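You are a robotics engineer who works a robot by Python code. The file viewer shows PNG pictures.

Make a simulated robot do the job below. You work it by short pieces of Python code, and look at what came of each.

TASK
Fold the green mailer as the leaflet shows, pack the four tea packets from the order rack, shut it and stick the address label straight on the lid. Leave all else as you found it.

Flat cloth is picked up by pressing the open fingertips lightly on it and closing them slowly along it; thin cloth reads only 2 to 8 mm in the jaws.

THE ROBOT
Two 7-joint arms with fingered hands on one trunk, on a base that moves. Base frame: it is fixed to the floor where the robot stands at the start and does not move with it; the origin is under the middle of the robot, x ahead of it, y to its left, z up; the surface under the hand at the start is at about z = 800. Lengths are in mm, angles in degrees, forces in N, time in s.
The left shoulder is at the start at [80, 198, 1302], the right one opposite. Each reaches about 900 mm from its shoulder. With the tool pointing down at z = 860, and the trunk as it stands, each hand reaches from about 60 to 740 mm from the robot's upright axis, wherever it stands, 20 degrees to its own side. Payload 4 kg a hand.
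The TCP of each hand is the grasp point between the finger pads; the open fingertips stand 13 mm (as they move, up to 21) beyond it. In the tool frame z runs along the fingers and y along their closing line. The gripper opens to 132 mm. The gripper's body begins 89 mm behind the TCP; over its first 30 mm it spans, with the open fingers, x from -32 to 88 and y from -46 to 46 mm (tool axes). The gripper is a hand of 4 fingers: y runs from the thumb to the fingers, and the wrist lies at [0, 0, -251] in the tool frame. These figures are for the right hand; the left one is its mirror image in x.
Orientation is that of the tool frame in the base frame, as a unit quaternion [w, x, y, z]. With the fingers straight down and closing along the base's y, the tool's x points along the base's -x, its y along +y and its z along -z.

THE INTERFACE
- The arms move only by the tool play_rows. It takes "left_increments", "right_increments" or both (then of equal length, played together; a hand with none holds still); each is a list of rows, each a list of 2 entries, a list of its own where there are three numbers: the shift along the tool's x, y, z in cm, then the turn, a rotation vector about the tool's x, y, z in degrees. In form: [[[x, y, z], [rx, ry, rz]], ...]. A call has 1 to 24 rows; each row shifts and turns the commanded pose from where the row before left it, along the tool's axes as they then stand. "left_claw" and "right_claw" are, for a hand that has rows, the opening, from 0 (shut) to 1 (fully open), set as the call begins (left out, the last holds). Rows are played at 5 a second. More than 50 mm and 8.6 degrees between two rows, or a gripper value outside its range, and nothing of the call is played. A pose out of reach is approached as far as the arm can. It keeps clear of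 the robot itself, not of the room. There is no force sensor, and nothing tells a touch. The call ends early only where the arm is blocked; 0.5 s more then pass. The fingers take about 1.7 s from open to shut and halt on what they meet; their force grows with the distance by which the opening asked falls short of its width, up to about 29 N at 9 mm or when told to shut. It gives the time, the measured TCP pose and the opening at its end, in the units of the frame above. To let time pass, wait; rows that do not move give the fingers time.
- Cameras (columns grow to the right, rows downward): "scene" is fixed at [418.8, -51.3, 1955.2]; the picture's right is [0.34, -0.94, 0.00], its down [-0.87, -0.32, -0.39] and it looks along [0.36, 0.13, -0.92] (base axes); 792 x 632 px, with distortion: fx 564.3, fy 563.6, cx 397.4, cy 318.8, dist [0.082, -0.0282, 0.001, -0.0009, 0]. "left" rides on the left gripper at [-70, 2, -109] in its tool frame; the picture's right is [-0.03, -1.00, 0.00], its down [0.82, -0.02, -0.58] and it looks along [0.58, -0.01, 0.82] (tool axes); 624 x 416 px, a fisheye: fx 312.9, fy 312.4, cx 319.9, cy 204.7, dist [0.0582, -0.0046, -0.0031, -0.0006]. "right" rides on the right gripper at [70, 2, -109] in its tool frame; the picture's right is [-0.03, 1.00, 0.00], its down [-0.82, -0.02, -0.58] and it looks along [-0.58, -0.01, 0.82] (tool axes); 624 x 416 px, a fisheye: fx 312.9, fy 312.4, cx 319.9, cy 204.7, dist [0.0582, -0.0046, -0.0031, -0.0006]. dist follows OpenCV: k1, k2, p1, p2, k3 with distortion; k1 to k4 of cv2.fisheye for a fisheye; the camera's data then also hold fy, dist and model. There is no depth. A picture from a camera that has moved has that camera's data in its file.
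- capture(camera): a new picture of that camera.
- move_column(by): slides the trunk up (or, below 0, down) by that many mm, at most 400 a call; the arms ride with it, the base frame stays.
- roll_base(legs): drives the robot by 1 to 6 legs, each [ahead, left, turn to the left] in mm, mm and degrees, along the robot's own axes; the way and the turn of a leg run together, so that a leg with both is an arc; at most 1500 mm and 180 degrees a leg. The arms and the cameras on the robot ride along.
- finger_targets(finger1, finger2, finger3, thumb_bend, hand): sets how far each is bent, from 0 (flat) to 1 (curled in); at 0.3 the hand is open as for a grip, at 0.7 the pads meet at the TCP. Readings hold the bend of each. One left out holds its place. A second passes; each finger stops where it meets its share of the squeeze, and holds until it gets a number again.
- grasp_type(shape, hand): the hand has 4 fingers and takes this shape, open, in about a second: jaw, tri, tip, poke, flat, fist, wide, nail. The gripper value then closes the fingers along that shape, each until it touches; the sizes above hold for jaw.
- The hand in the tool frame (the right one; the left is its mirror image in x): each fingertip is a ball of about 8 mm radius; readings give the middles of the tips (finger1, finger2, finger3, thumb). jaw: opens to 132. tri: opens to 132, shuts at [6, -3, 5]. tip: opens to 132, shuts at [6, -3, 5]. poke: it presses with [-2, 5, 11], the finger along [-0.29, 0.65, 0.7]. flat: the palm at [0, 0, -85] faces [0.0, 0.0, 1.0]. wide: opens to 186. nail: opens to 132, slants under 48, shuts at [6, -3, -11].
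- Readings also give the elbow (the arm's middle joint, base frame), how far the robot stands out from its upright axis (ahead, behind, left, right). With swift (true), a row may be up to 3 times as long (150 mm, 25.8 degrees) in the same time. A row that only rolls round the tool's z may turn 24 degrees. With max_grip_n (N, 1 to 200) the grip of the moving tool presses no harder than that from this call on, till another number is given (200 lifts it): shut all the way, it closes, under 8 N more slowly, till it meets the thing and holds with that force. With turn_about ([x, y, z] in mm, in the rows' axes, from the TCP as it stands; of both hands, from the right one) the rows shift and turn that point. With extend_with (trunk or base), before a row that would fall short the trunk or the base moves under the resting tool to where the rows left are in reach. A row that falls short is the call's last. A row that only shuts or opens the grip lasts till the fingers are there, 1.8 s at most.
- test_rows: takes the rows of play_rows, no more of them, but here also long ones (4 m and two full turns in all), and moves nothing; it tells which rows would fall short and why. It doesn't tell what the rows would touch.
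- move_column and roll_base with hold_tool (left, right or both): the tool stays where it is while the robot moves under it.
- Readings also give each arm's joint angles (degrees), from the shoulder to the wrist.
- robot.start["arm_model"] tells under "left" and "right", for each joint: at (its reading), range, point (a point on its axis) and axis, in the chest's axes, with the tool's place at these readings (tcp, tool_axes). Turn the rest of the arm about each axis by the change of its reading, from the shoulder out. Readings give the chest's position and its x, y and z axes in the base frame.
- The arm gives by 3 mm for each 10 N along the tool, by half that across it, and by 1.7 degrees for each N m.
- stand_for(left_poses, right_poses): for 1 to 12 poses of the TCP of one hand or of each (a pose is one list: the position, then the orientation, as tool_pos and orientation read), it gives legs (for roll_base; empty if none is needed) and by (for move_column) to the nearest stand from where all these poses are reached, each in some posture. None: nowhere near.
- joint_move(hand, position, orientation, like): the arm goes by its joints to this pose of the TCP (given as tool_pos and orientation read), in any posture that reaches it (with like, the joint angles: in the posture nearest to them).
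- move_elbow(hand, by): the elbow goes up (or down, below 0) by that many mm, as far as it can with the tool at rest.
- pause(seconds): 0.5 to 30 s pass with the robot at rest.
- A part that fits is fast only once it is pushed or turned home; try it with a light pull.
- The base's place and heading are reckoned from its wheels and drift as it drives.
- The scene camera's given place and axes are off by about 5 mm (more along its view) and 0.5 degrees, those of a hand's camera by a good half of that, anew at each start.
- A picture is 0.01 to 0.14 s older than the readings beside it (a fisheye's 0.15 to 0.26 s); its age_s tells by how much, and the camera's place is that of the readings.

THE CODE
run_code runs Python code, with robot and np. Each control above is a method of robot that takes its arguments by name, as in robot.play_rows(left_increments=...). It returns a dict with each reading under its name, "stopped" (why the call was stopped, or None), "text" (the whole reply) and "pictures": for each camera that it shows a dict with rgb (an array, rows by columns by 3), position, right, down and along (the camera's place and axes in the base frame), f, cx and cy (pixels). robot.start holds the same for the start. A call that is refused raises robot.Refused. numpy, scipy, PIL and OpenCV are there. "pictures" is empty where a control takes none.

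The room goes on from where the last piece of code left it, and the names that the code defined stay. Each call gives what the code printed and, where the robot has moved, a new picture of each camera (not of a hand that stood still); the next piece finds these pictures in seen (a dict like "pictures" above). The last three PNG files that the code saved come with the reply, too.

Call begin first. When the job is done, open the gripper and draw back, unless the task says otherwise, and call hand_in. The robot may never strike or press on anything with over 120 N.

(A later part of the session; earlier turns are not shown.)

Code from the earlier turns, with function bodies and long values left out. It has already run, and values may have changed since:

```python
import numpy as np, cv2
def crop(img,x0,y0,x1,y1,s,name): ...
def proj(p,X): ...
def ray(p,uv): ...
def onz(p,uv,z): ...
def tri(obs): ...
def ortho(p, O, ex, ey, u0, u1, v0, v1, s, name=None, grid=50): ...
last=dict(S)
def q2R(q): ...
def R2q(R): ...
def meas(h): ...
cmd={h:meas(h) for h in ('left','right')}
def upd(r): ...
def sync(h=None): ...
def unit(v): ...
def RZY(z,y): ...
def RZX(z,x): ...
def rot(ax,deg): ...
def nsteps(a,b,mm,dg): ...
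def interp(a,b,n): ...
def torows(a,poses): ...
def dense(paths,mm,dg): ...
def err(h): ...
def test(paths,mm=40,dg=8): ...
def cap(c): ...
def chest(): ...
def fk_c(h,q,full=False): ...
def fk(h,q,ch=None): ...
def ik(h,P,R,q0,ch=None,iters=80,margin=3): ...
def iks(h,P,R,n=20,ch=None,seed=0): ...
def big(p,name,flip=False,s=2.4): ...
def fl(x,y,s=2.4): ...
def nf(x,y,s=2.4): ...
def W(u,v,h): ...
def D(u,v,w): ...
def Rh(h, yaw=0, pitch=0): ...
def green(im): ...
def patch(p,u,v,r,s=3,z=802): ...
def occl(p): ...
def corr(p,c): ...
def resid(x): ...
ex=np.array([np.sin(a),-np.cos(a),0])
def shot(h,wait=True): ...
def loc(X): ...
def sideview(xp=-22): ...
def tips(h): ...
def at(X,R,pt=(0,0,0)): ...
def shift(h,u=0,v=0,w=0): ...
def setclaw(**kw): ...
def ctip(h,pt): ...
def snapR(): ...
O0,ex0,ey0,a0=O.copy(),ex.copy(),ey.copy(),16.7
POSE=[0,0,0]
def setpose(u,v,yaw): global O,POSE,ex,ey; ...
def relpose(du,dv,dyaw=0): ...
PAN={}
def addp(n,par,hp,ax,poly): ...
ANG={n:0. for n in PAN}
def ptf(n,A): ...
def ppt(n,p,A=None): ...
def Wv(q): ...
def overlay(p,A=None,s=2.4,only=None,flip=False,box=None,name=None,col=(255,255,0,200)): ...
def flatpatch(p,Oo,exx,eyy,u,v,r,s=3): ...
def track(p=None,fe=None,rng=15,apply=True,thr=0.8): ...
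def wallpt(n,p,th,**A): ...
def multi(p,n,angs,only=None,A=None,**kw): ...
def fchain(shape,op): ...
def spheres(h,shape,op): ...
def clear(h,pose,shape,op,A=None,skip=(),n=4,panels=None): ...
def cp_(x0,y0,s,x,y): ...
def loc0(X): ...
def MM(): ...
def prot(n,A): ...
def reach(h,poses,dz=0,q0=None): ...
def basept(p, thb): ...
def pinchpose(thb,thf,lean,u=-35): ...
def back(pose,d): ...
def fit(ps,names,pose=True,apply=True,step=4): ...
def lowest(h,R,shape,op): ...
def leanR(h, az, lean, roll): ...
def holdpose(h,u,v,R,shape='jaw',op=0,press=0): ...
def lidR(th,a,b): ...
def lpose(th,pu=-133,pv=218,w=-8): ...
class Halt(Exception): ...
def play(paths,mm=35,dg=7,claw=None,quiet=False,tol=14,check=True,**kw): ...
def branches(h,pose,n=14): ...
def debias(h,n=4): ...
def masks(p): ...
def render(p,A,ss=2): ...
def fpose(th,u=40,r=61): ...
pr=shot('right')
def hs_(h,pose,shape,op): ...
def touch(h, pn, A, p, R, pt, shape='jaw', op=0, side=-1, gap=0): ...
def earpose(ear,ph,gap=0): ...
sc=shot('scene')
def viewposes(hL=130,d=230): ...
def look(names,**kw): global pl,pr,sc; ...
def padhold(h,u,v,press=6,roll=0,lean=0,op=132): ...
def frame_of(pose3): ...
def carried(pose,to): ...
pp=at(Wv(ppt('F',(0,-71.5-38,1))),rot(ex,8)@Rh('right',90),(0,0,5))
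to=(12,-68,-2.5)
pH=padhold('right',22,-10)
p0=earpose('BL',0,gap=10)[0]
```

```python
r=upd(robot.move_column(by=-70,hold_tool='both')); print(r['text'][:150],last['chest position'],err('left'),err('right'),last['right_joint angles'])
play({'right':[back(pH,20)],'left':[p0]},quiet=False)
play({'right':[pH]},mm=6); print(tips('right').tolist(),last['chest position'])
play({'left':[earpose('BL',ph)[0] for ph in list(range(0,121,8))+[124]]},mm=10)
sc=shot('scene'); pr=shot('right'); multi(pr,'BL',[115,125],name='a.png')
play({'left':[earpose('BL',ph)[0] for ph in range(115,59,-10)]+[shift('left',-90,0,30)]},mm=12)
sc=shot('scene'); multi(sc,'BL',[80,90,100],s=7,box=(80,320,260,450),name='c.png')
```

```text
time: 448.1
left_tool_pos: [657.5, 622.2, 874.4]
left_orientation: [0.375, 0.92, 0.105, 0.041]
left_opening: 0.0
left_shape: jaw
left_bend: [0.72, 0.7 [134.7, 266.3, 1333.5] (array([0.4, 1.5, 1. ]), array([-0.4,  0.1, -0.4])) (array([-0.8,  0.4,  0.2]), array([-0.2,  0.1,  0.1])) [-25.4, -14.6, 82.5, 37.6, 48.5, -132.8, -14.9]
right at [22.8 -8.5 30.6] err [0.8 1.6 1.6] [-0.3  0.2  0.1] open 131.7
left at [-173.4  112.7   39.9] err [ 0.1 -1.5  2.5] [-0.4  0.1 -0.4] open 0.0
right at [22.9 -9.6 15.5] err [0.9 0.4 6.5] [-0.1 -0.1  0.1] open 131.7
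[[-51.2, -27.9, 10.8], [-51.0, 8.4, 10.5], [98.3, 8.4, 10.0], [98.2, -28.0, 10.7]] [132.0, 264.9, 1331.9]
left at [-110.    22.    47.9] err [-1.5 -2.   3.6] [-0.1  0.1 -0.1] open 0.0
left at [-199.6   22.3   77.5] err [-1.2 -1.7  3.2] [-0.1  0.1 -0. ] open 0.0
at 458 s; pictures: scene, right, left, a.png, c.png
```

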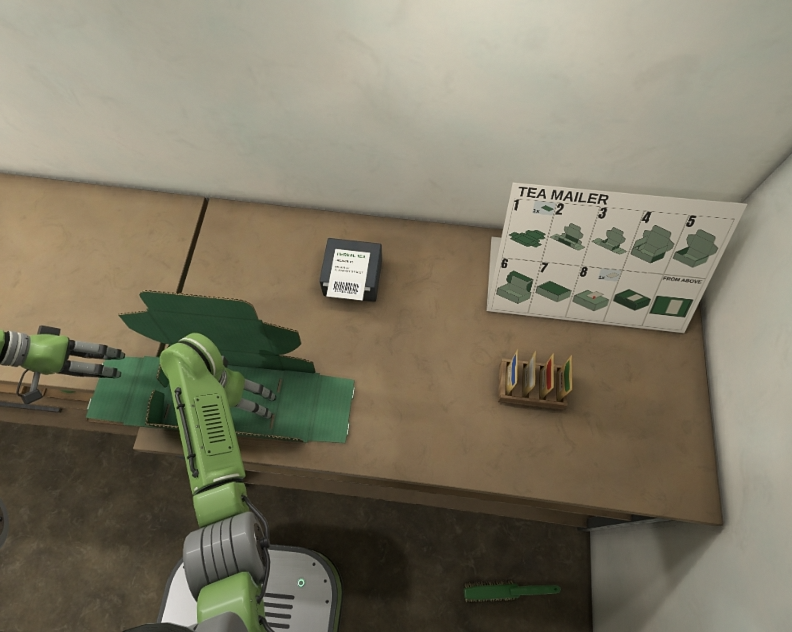

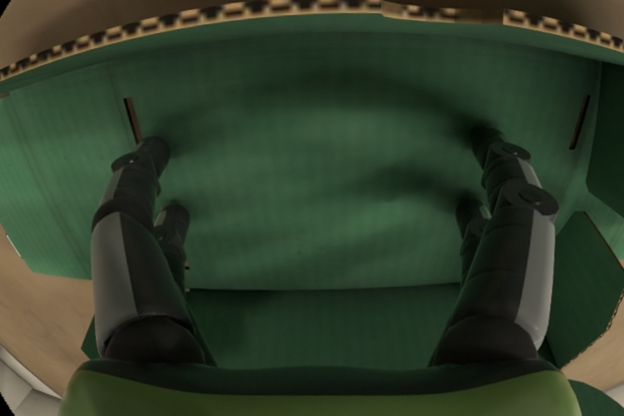

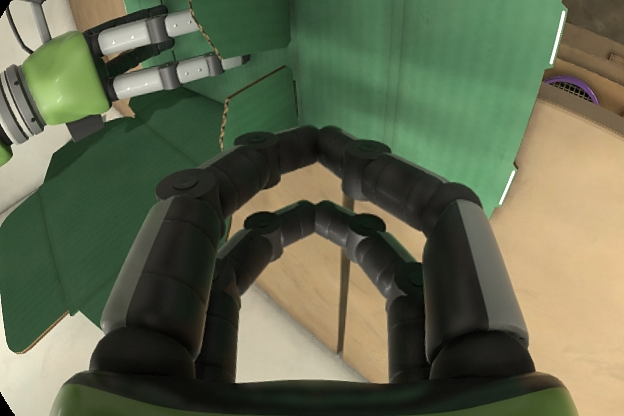

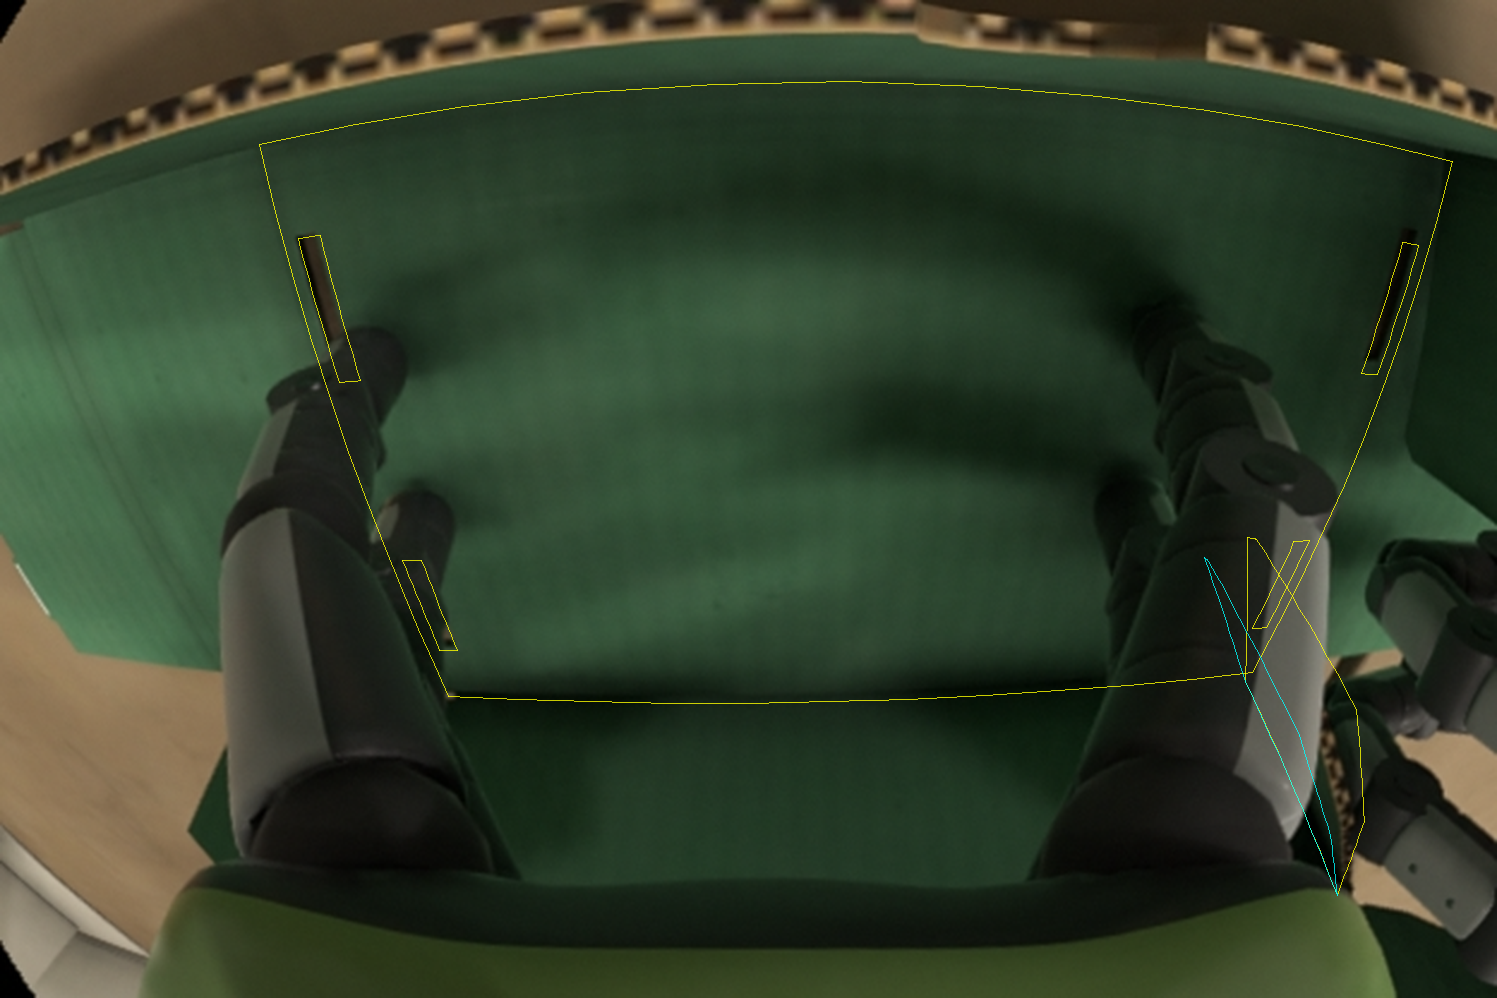

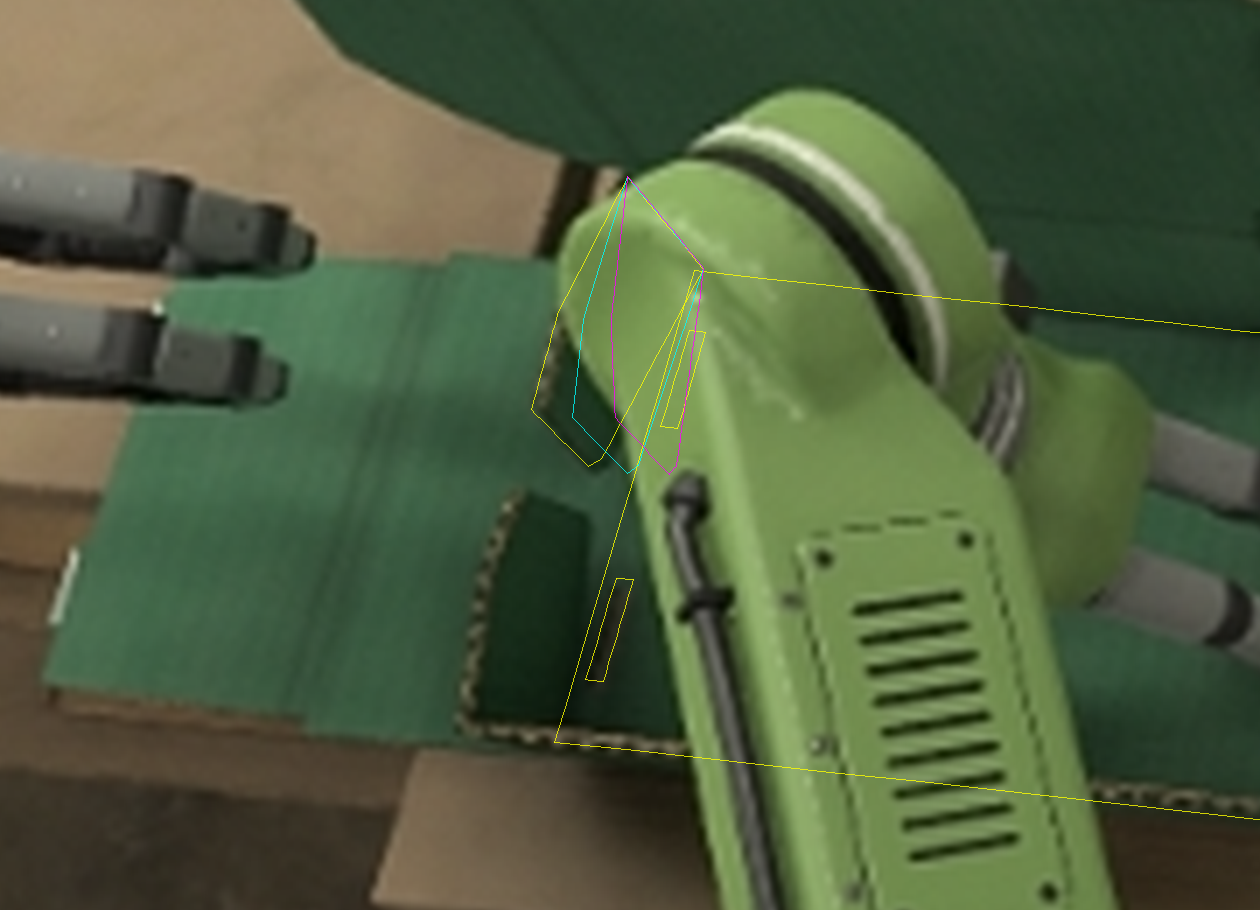

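```python
ANG['BL']=82
print(ANG, POSE)
print({k:(v if not isinstance(v,dict) else '...') for k,v in PAN.items()})
print(err('left'), err('right'))
ps=shot('scene')
overlay(ps,ANG,s=3,name='a.png')
```

```text
{'base': 0.0, 'F': 84, 'B': 85.56276430248876, 'lid': 0, 'tuck': 0.0, 'FR': 0.0, 'BR': 0.0, 'OR': 0.0, 'SR': 0.0, 'IR': 0.0, 'WR': 0.0, 'FL': 82, 'BL': 82, 'OL': 0.0, 'SL': 0.0, 'IL': 0.0, 'WL': 0} [13.959065252450563, -66.41897064340623, -3.3488346006440532]
{'base': (None, array([0., 0., 1.]), array([1., 0., 0.]), array([[-112.5,  -71.5,    2. ],
       [ 112.5,  -71.5,    2. ],
       [ 112.5,   71.5,    2. ],
       [-112.5,   71.5,    2. ]])), 'F': ('base', array([  0. , -71.5,   1. ]), array([-1.,  0.,  0.]), array([[-110. ,  -71.5,    2. ],
       [-110. , -143. ,    2. ],
       [ -11. , -143. ,    2. ],
       [  -8. , -135. ,    2. ],
       [   0. , -132. ,    2. ],
       [   8. , -135. ,    2. ],
       [  11. , -143. ,    2. ],
       [ 110. , -143. ,    2. ],
       [ 110. ,  -71.5,    2. ]])), 'B': ('base', array([ 0. , 71.5,  1. ]), array([1., 0., 0.]), array([[-110. ,   71.5,    2. ],
       [-110. ,  143. ,    2. ],
       [ 110. ,  143. ,    2. ],
       [ 110. ,   71.5,    2. ]])), 'lid': ('B', array([  0., 143.,   1.]), array([1., 0., 0.]), array([[-102.,  143.,    2.],
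       [-102.,  283.,    2.],
       [ 102.,  283.,    2.],
       [ 102.,  143.,    2.]])), 'tuck': ('lid', array([  0., 283.,   1.]), array([1., 0., 0.]), array([[-98., 283.,   2.],
       [-98., 328.,   2.],
       [-93., 342.,   2.],
       [-80., 347.,   2.],
       [ 80., 347.,   2.],
       [ 93., 342.,   2.],
       [ 98., 328.,   2.],
       [ 98., 283.,   2.]])), 'FR': ('F', array([110.,   0.,   1.]), array([ 0., -1.,  0.]), array([[ 110. ,  -75. ,    2. ],
       [ 173. ,  -75. ,    2. ],
       [ 177.5,  -80. ,    2. ],
       [ 177.5, -125. ,    2. ],
       [ 153. , -138. ,    2. ],
       [ 110. , -141. ,    2. ]])), 'BR': ('B', array([110.,   0.,   1.]), array([ 0., -1.,  0.]), array([[110. ,  75. ,   2. ],
       [173. ,  75. ,   2. ],
       [177.5,  80. ,   2. ],
       [177.5, 125. ,   2. ],
       [153. , 138. ,   2. ],
       [110. , 141. ,   2. ]])), 'OR': ('base', array([112.5,   0. ,   1. ]), array([ 0., -1.,  0.]), array([[112.5, -73. ,   2. ],
       [185.5, -73. ,   2. ],
       [185.5,  73. ,   2. ],
       [112.5,  73. ,   2. ]])), 'SR': ('OR', array([185.5,   0. ,   1. ]), array([ 0., -1.,  0.]), array([[185.5, -69. ,   2. ],
       [192. , -69. ,   2. ],
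       [192. ,  69. ,   2. ],
       [185.5,  69. ,   2. ]])), 'IR': ('SR', array([192.,   0.,   1.]), array([ 0., -1.,  0.]), array([[192., -69.,   2.],
       [261., -66.,   2.],
       [261., -50.,   2.],
       [264., -49.,   2.],
       [264., -26.,   2.],
       [261., -25.,   2.],
       [261.,  25.,   2.],
       [264.,  26.,   2.],
       [264.,  49.,   2.],
       [261.,  50.,   2.],
       [261.,  66.,   2.],
       [192.,  69.,   2.]])), 'WR': ('lid', array([102.,   0.,   1.]), array([ 0., -1.,  0.]), array([[102., 146.,   2.],
       [115., 148.,   2.],
       [130., 157.,   2.],
       [147., 177.,   2.],
       [165., 203.,   2.],
       [165., 254.,   2.],
       [102., 277.,   2.]])), 'FL': ('F', array([-110.,    0.,    1.]), array([0., 1., 0.]), array([[-110. ,  -75. ,    2. ],
       [-173. ,  -75. ,    2. ],
       [-177.5,  -80. ,    2. ],
       [-177.5, -125. ,    2. ],
       [-153. , -138. ,    2. ],
       [-110. , -141. ,    2. ]])), 'BL': ('B', array([-110.,    0.,    1.]), array([0., 1., 0.]), array([[-110. ,   75. ,    2. ],
       [-173. ,   75. ,    2. ],
       [-177.5,   80. ,    2. ],
       [-177.5,  125. ,    2. ],
       [-153. ,  138. ,    2. ],
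       [-110. ,  141. ,    2. ]])), 'OL': ('base', array([-112.5,    0. ,    1. ]), array([0., 1., 0.]), array([[-112.5,  -73. ,    2. ],
       [-185.5,  -73. ,    2. ],
       [-185.5,   73. ,    2. ],
       [-112.5,   73. ,    2. ]])), 'SL': ('OL', array([-185.5,    0. ,    1. ]), array([0., 1., 0.]), array([[-185.5,  -69. ,    2. ],
       [-192. ,  -69. ,    2. ],
       [-192. ,   69. ,    2. ],
       [-185.5,   69. ,    2. ]])), 'IL': ('SL', array([-192.,    0.,    1.]), array([0., 1., 0.]), array([[-192.,  -69.,    2.],
       [-261.,  -66.,    2.],
       [-261.,  -50.,    2.],
       [-264.,  -49.,    2.],
       [-264.,  -26.,    2.],
       [-261.,  -25.,    2.],
       [-261.,   25.,    2.],
       [-264.,   26.,    2.],
       [-264.,   49.,    2.],
       [-261.,   50.,    2.],
       [-261.,   66.,    2.],
       [-192.,   69.,    2.]])), 'WL': ('lid', array([-102.,    0.,    1.]), array([0., 1., 0.]), array([[-102.,  146.,    2.],
       [-115.,  148.,    2.],
       [-130.,  157.,    2.],
       [-147.,  177.,    2.],
       [-165.,  203.,    2.],
       [-165.,  254.,    2.],
       [-102.,  277.,    2.]]))}
(array([-1.9,  0.8,  3.2]), array([-0.1,  0.1, -0. ])) (array([ 0.5, -0.8,  6.6]), array([ 0. , -0.1,  0.3]))
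at 458 s; pictures: none, as the robot has not moved
```

View a.png

```text
The path a.png is not an absolute path, it should start with `/`. Maybe you meant /a.png?
```

View /workdir/runs/start0/a.png

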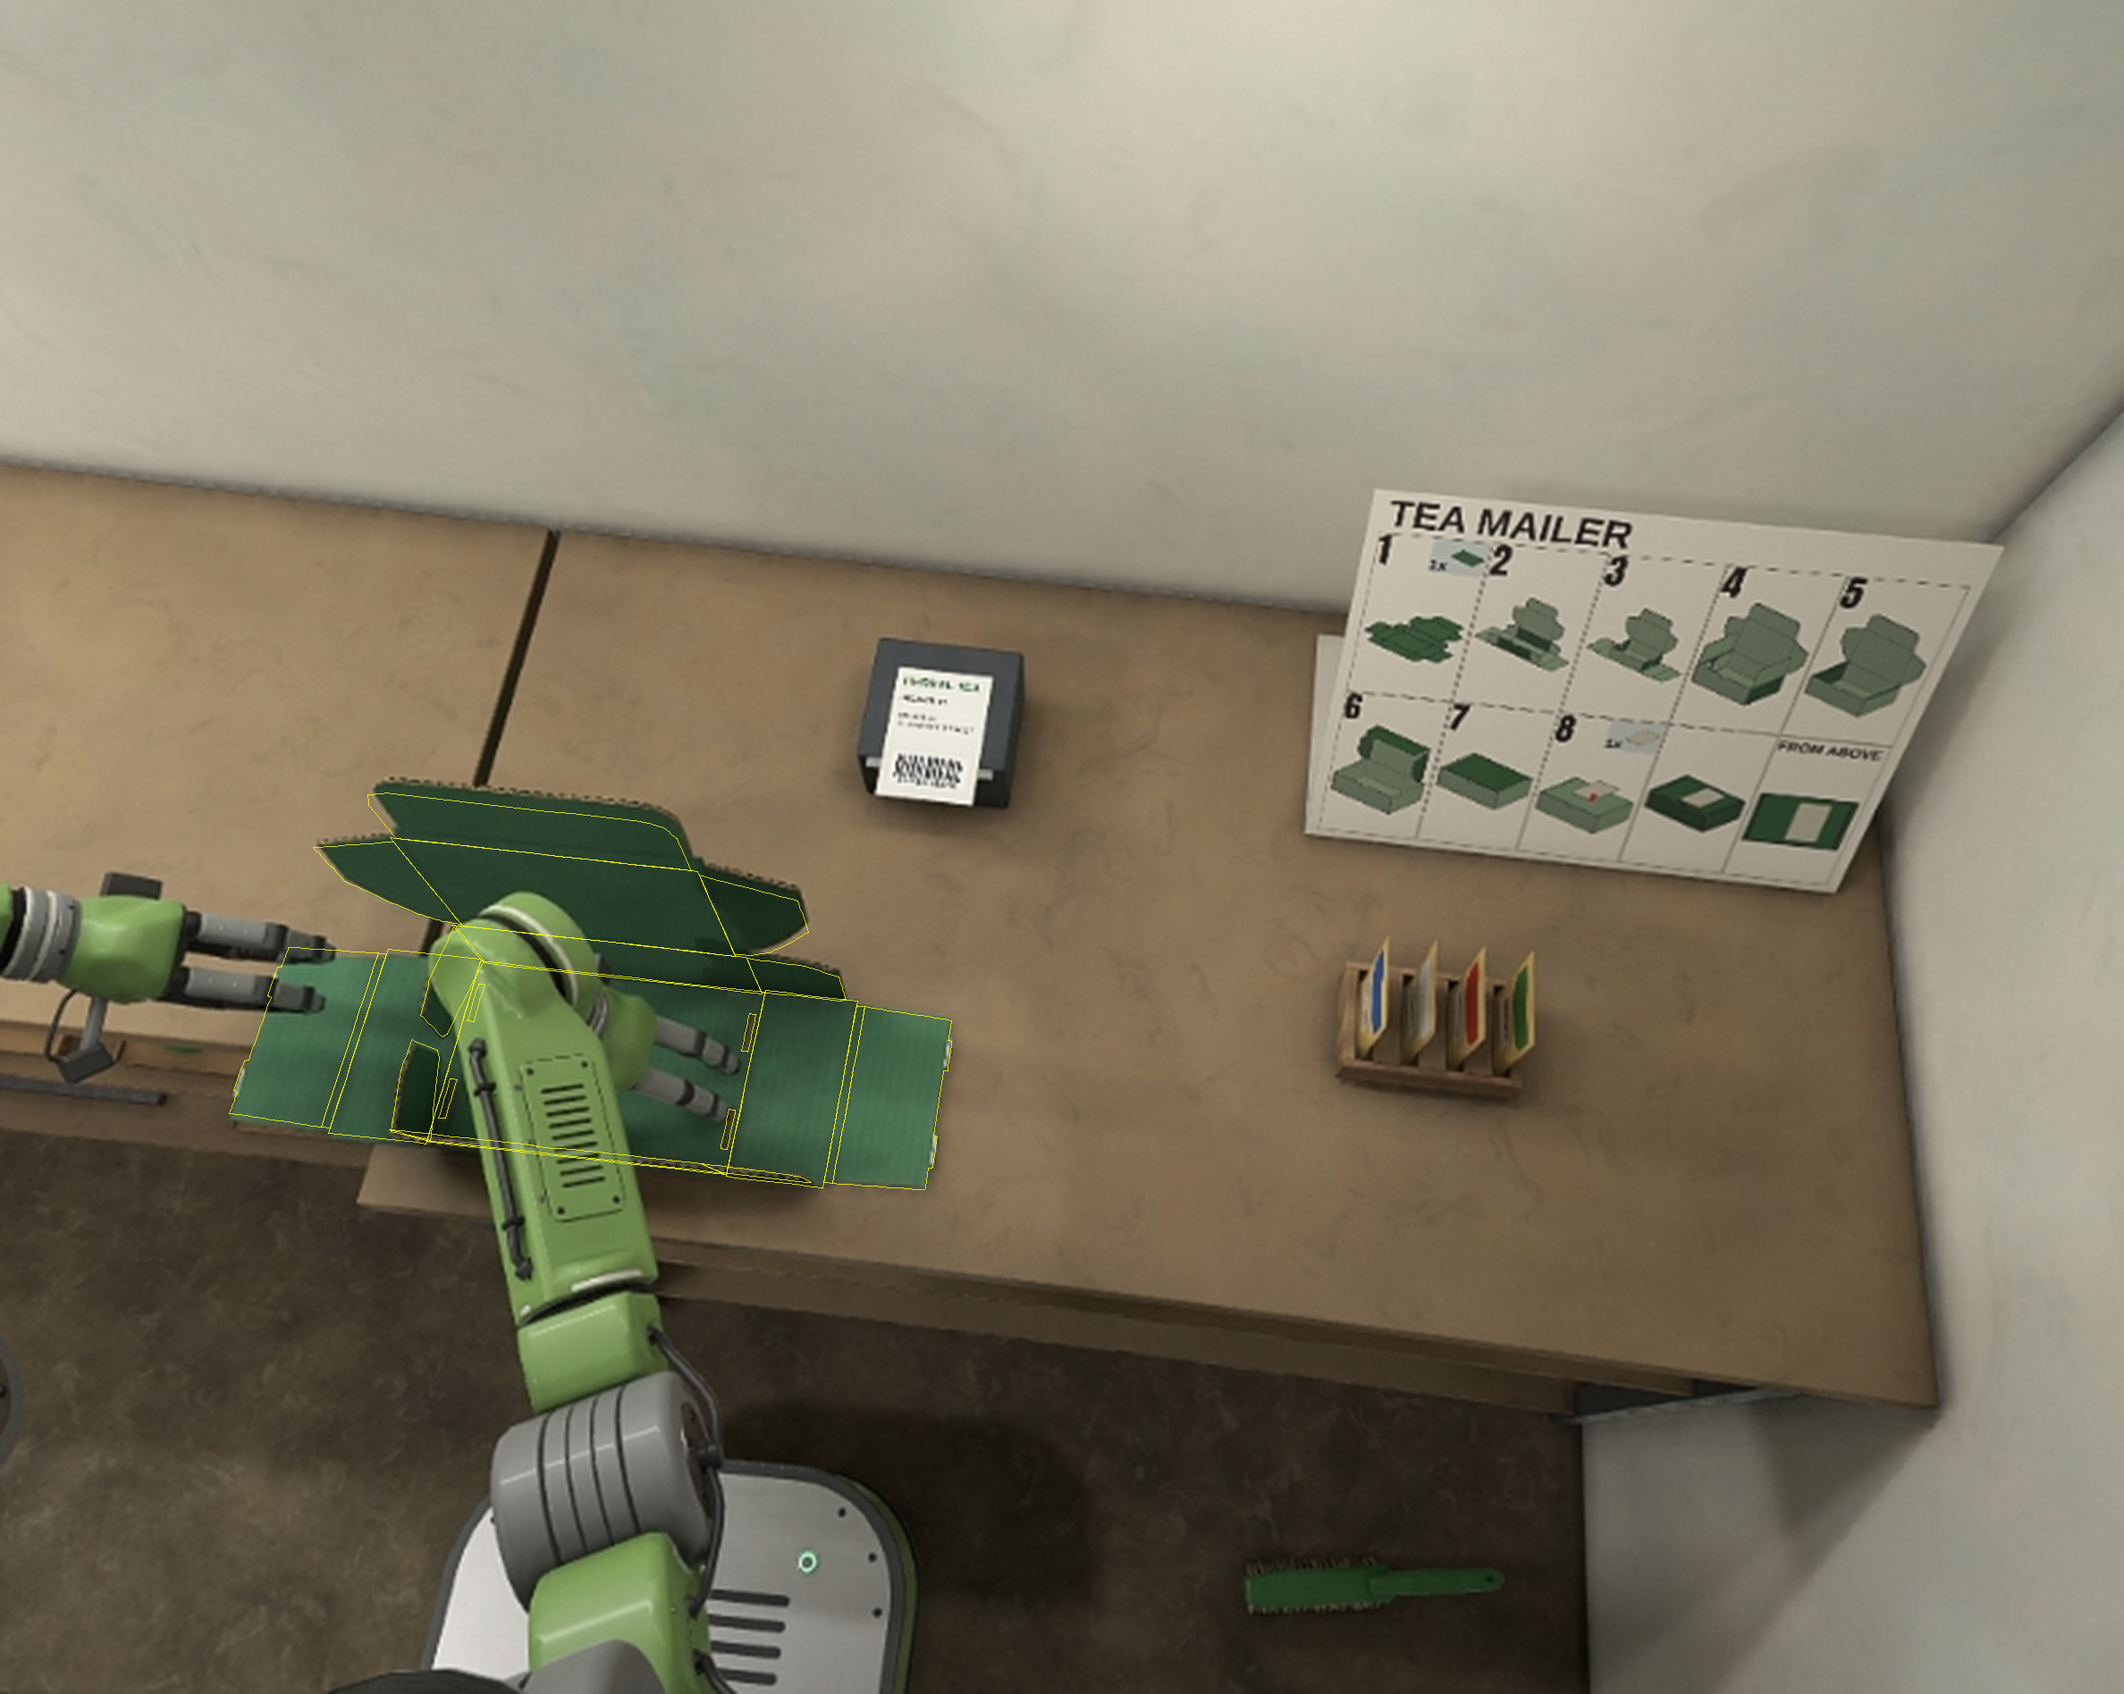

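```python
p=back(cmd['right'],130)
print(clear('right',p,'jaw',132))
play({'right':[back(cmd['right'],20)]},mm=10)
play({'right':[p]})
debias('left')
vp=viewposes()
mid=(W(180,-20,160),leanR('right',0,15,45))
for a in np.linspace(0,1,5):
    pass
print(clear('right',mid,'jaw',0), clear('right',vp['right'][0],'jaw',0),clear('left',vp['left'][0],'jaw',0))
play({'right':[mid,vp['right'][0]],'left':[cmd['left'],vp['left'][0]]},claw={'right':0})
look(['F','B','lid','FL','BL','FR','BR'])
```

```text
[(126.0, 'f1tip-table'), (126.0, 'f2tip-table'), (126.0, 'f3tip-table'), (126.0, 'thtip-table')]
right at [21.5 -9.7 30.6] err [-0.4  0.3  1.6] [-0.1 -0.  -0. ] open 131.7
right at [ 21.4  -9.  138.9] err [-0.6  1.1 -0.1] [ 0.  0. -0.] open 131.2
debias left [-0.2  1.3  2.2] [0.7 0.6 0.2]
[(94.3, 'f1c-FR'), (97.7, 'f1b-FR'), (111.0, 'f1c-F'), (111.5, 'f1b-F')] [(66.5, 'f3a-WR'), (95.0, 'tha-WR'), (111.1, 'f1tip-table'), (111.1, 'thtip-table')] [(66.5, 'f3a-WL'), (95.0, 'tha-WL'), (111.1, 'f1tip-table'), (111.1, 'thtip-table')]
right at [ 2.303e+02 -1.000e-01  1.297e+02] err [ 0.3 -0.1 -0.3] [-0.   0.3 -0.3] open 0.1
left at [-230.1    0.7  129.2] err [-0.1  0.6 -0.8] [-0.2 -0.4  0.2] open 0.0
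fit {'F': (91.3, 0.7), 'B': (82.5, 0.1), 'lid': (1.5, 0.1), 'FL': (84.3, 8.8), 'BL': (92.0, 3.7), 'FR': (-4.1, 1.0), 'BR': (2.2, 0.8), 'u': (14.5, 0.2), 'v': (-67.4, 0.2), 'yaw': (-2.7, 0.1)}
at 469 s; pictures: scene, right, left, a.png, b.png
```

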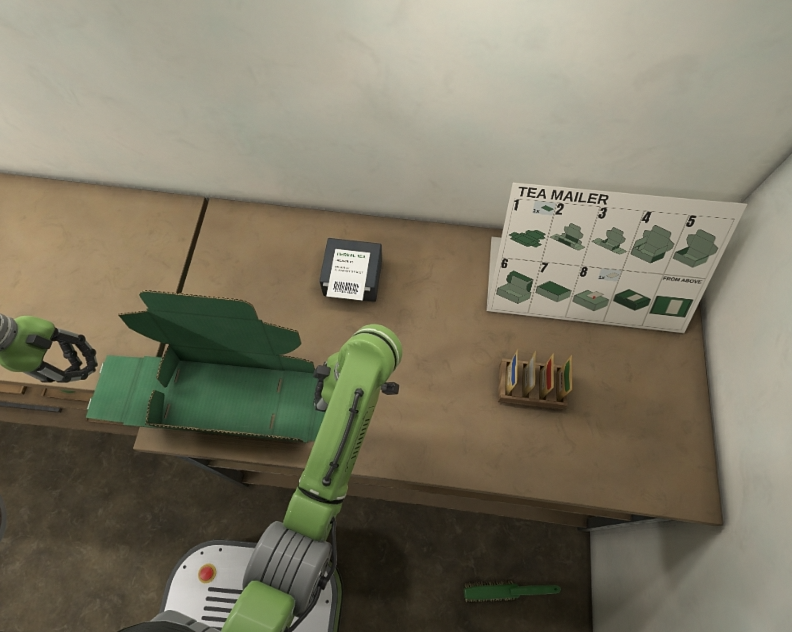

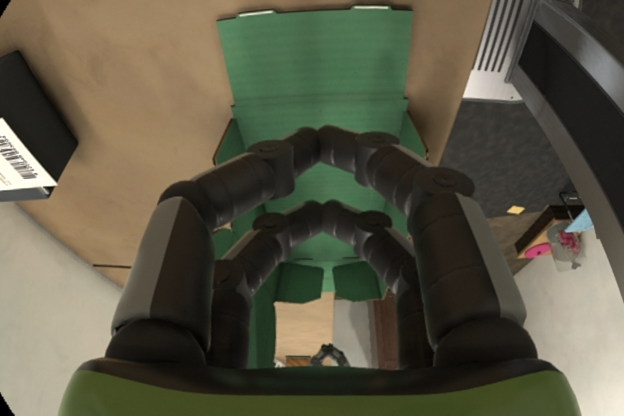

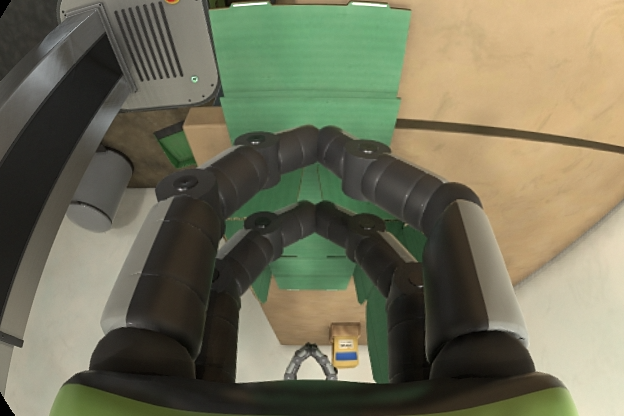

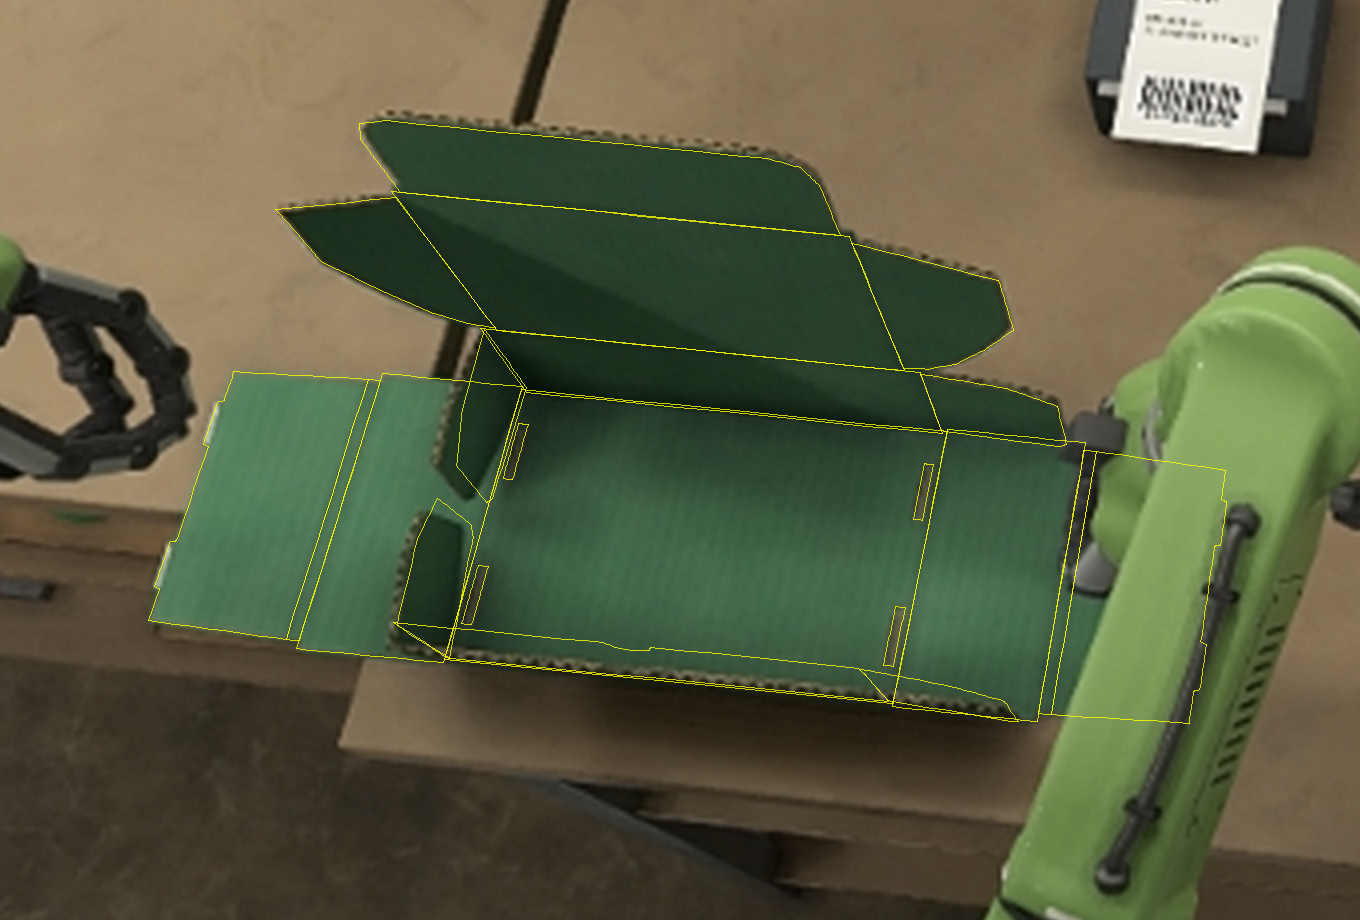

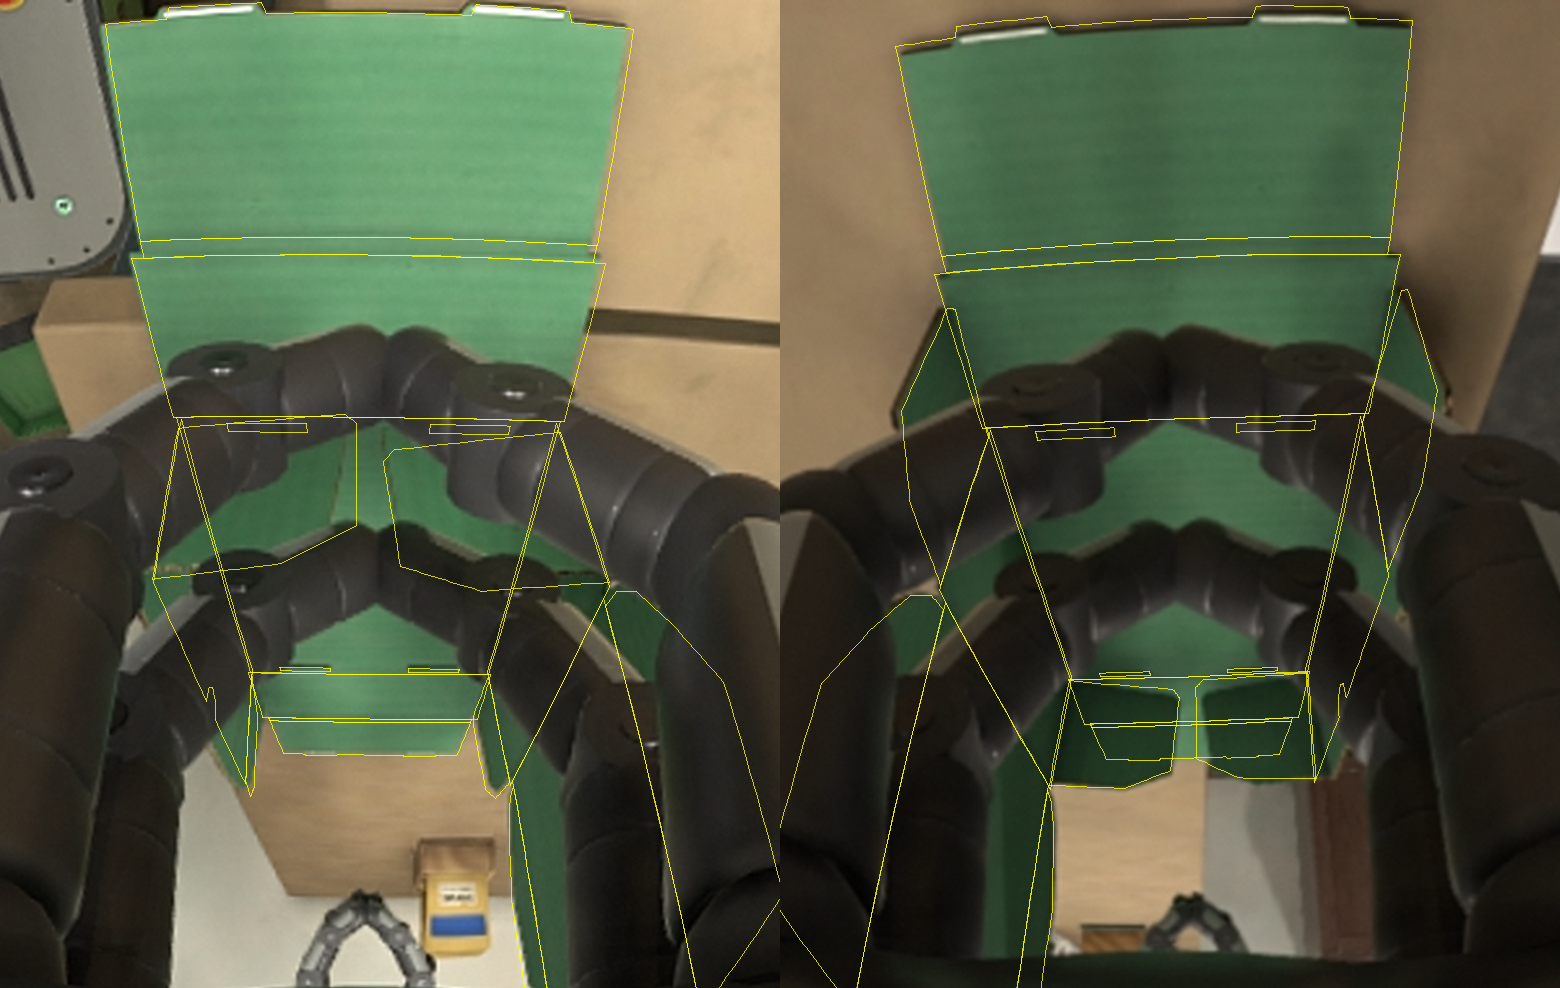

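```python
ANG.update(F=83,FL=80,BL=82,FR=0,BR=0,B=83,lid=1)
print(clear('right',cmd['right'],'jaw',132),clear('left',cmd['left'],'jaw',132))
setclaw(left=1,right=1); upd(robot.pause(seconds=0.6))
look(['F','B','lid'])
```

```text
[(40.3, 'f3tip-WR'), (42.7, 'f3c-WR'), (46.6, 'f3b-WR'), (61.0, 'f3a-WR')] [(38.9, 'f3tip-WL'), (41.2, 'f3c-WL'), (45.0, 'f3b-WL'), (58.8, 'f3a-WL')]
fit {'F': (85.3, 0.5), 'B': (82.8, 0.1), 'lid': (1.0, 0.1), 'u': (14.4, 0.2), 'v': (-67.9, 0.2), 'yaw': (-2.7, 0.1)}
at 471 s; pictures: scene, right, left, a.png, b.png
```

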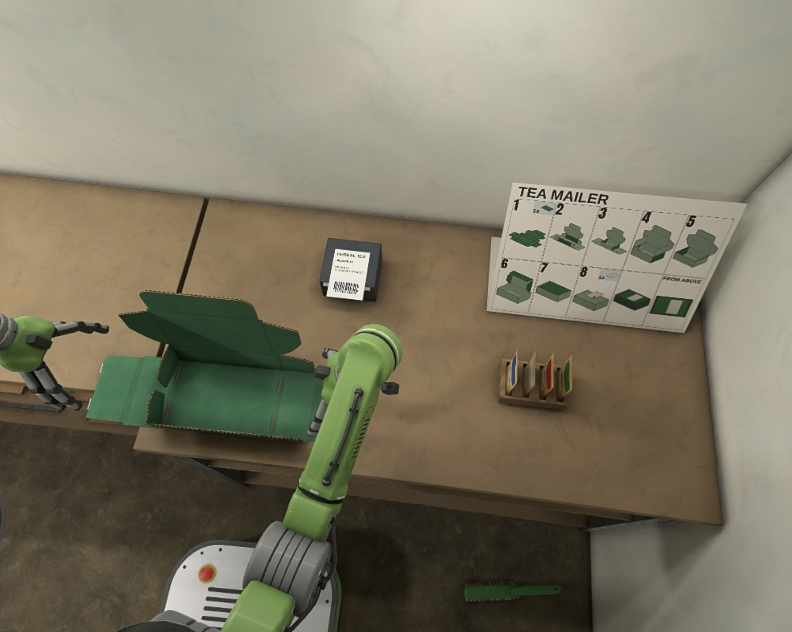

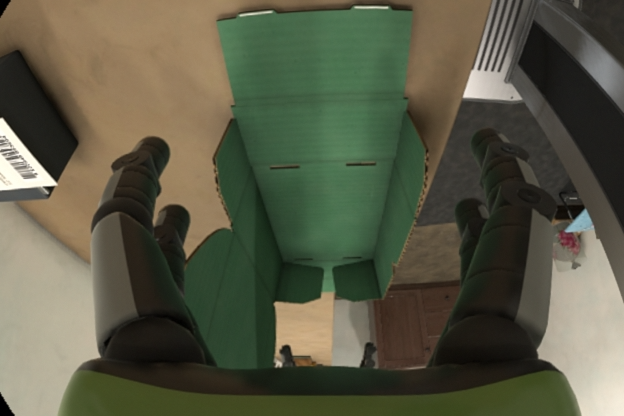

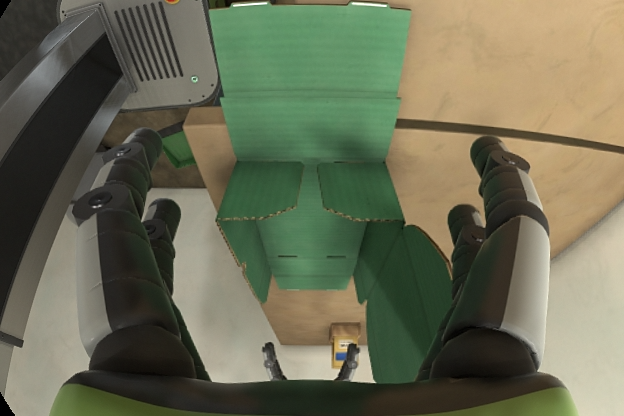

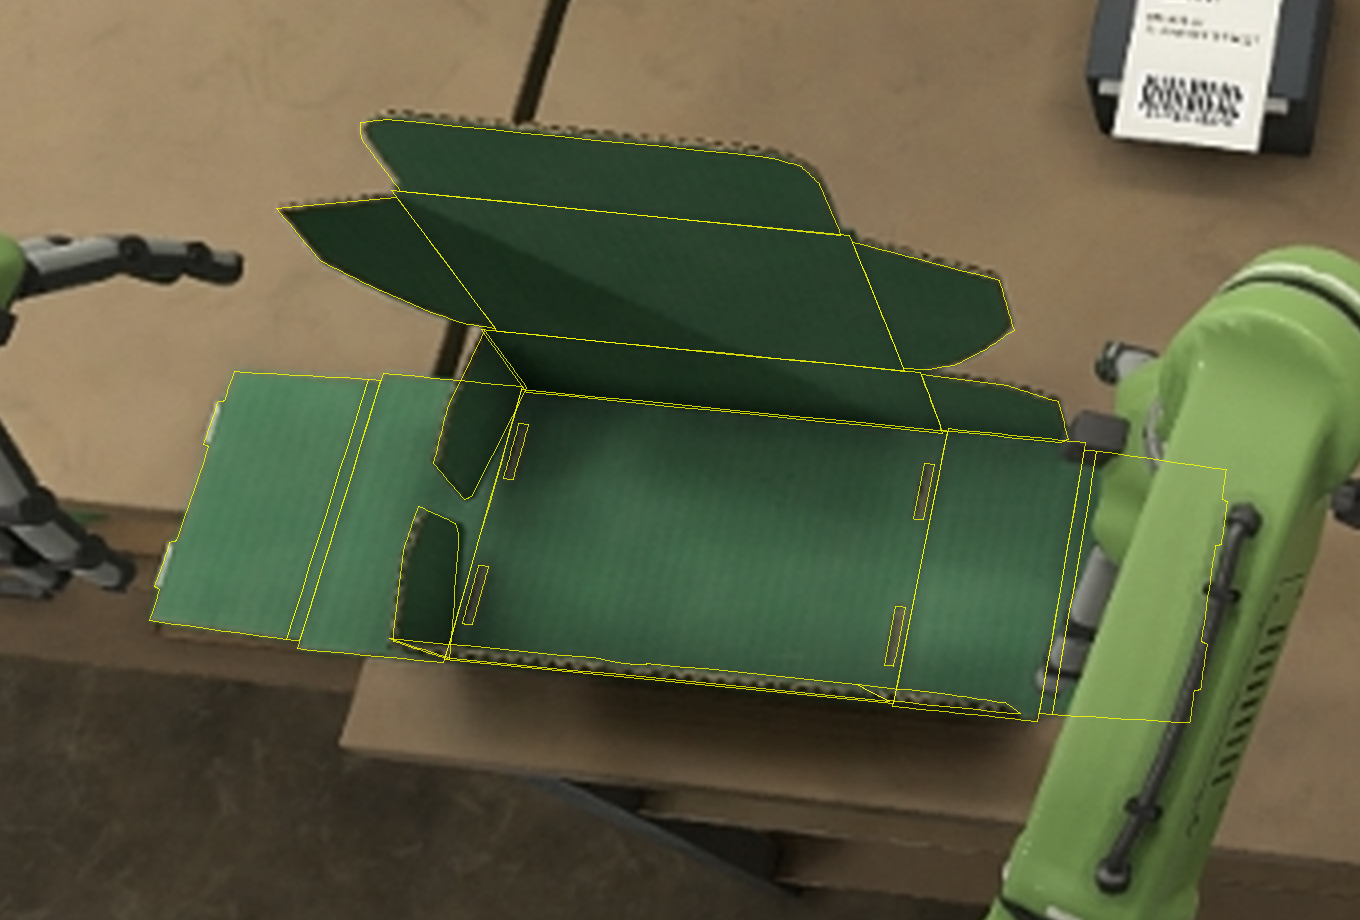

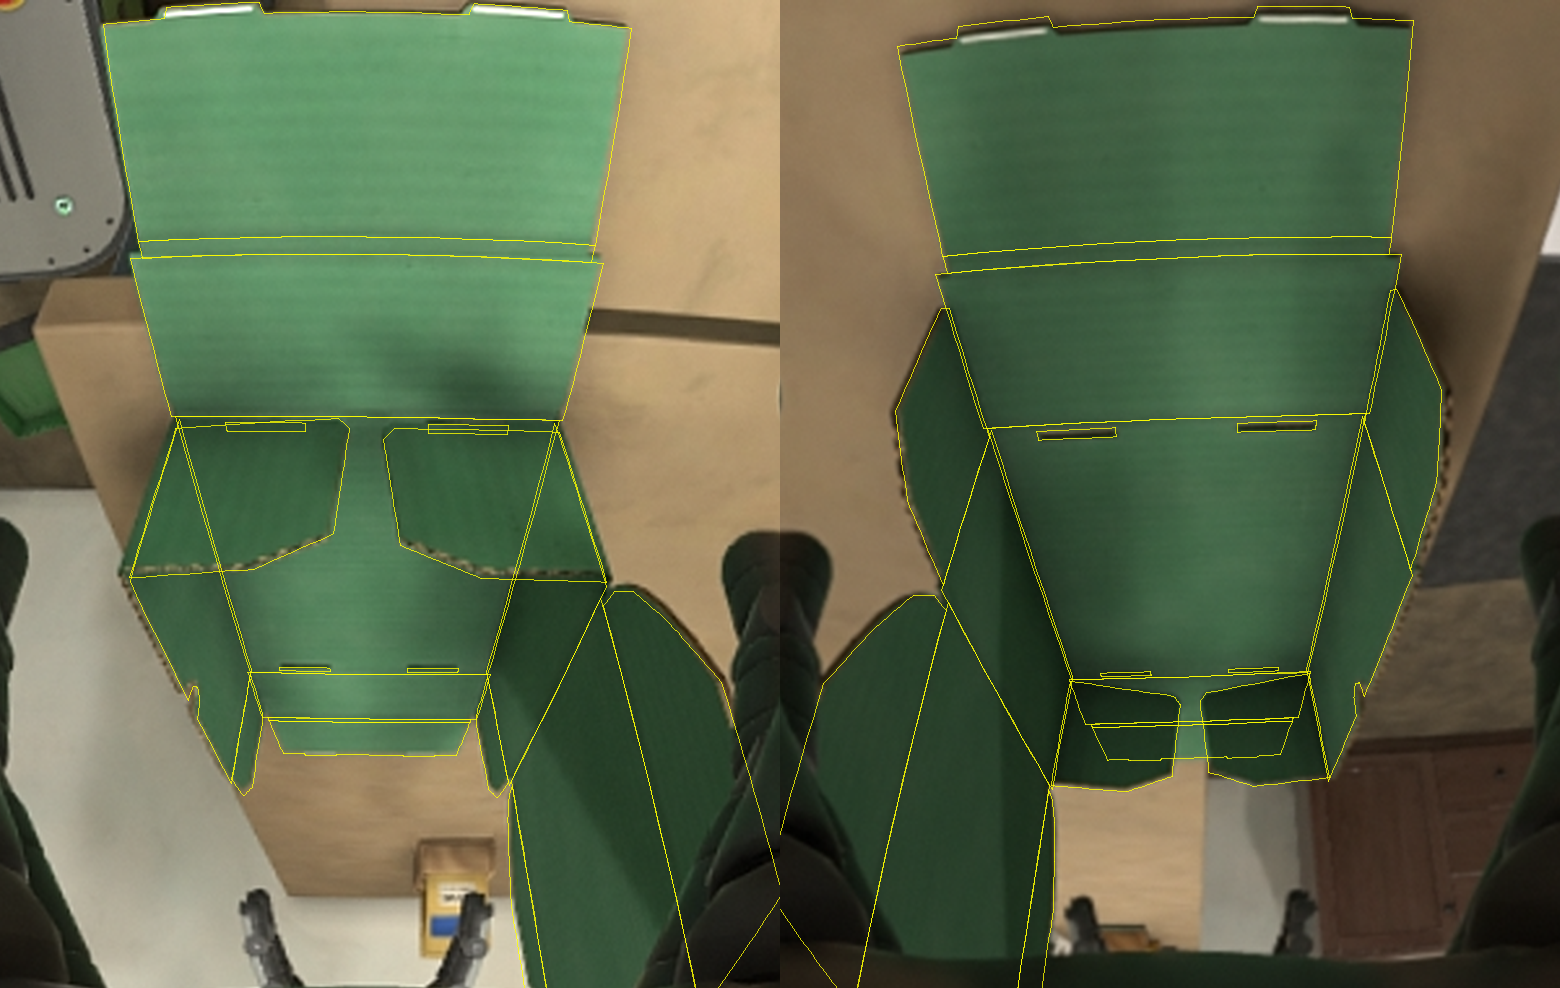

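```python
ANG['F']=84
hp=padhold('left',-18,-10)
for d in (130,90,60,30,0): print(d,clear('left',back(hp,d),'jaw',132,skip=('base','table')))
for ear in ('FR','BR'):
    for ph in (0,30,60,90,110,124):
        p,who,need=earpose(ear,ph)
        print(ear,ph,who,loc(p[0]),clear('right',p,'jaw',0,A={ear:ph,**({'FR':82} if ear=='BR' else {})},skip=(ear,),n=3))
    p0=earpose(ear,0,gap=10)[0]
    print(clear('right',back(p0,50),'jaw',0))
print(test({'left':[(W(-150,-10,170),leanR('left',180,10,-45)),back(hp,130),hp]}))
```

```text
130 [(59.5, 'thtip-FL'), (64.1, 'f3tip-BL'), (65.7, 'thc-FL'), (69.8, 'f3c-BL')]
90 [(26.2, 'thtip-FL'), (31.1, 'thc-FL'), (31.8, 'f3tip-BL'), (36.8, 'f3c-BL')]
60 [(17.4, 'thtip-FL'), (18.2, 'thc-FL'), (18.7, 'f3tip-BL'), (20.3, 'f3c-BL')]
30 [(16.8, 'thtip-FL'), (17.6, 'thc-FL'), (18.2, 'f3tip-BL'), (18.2, 'thb-FL')]
0 [(12.6, 'f3tip-OL'), (12.6, 'thtip-OL'), (14.7, 'f3c-OL'), (14.7, 'thc-OL')]
FR 0 f2b [ 173.4 -104.3   37.4] [(15.8, 'thb-table'), (17.9, 'thc-table'), (19.3, 'f3b-table')]
FR 30 f2b [174.5 -75.2  40.5] [(18.9, 'thb-table'), (20.4, 'f3b-IR'), (20.6, 'f3b-SR')]
FR 60 f2b [159.2 -48.8  43.2] [(19.7, 'thb-OR'), (20.5, 'thb-SR'), (21.7, 'thb-table')]
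FR 90 f1b [132.7 -32.   45. ] [(18.5, 'f1b-F'), (19.9, 'f1c-F'), (21.0, 'f1tip-F')]
FR 110 f1b [121.6 -26.2  45.6] [(22.0, 'thb-OR'), (22.3, 'f1b-F'), (23.2, 'f1c-F')]
FR 124 f1b [111.6 -24.2  45.8] [(22.3, 'thb-OR'), (24.3, 'f1b-F'), (24.3, 'thb-table')]
[(30.5, 'f2tip-FR'), (32.9, 'f3tip-FR'), (33.8, 'f2c-FR'), (37.8, 'f3c-FR')]
BR 0 f1b [173.5 106.8  36.4] [(16.5, 'f3b-table'), (16.5, 'thb-table'), (18.5, 'f3c-table')]
BR 30 f1b [175.8  77.6  40.1] [(17.8, 'thb-IR'), (18.0, 'thb-SR'), (19.6, 'thb-OR')]
BR 60 f1b [161.7  50.2  43.5] [(15.4, 'f2a-WR'), (17.6, 'f2b-WR'), (20.2, 'thb-OR')]
BR 90 f1b [133.2  31.6  45.8] [(13.3, 'f1b-FR'), (14.6, 'f1c-FR'), (15.3, 'f1tip-FR')]
BR 110 f2b [118.4  27.   46.4] [(10.0, 'thtip-FR'), (10.5, 'thc-FR'), (12.2, 'f1tip-FR')]
BR 124 f2b [107.9  26.3  46.5] [(8.8, 'thc-FR'), (8.9, 'thb-FR'), (12.3, 'thtip-FR')]
[(27.0, 'f1tip-BR'), (29.8, 'f1c-BR'), (30.3, 'thtip-BR'), (34.4, 'f1a-WR')]
every row is in reach
left fingertips at the last pose, as now bent (base frame): [[579.0, 329.0, 804.0], [614.0, 338.0, 804.0], [579.0, 480.0, 803.0], [543.0, 473.0, 804.0]]
at 471 s; pictures: scene
```

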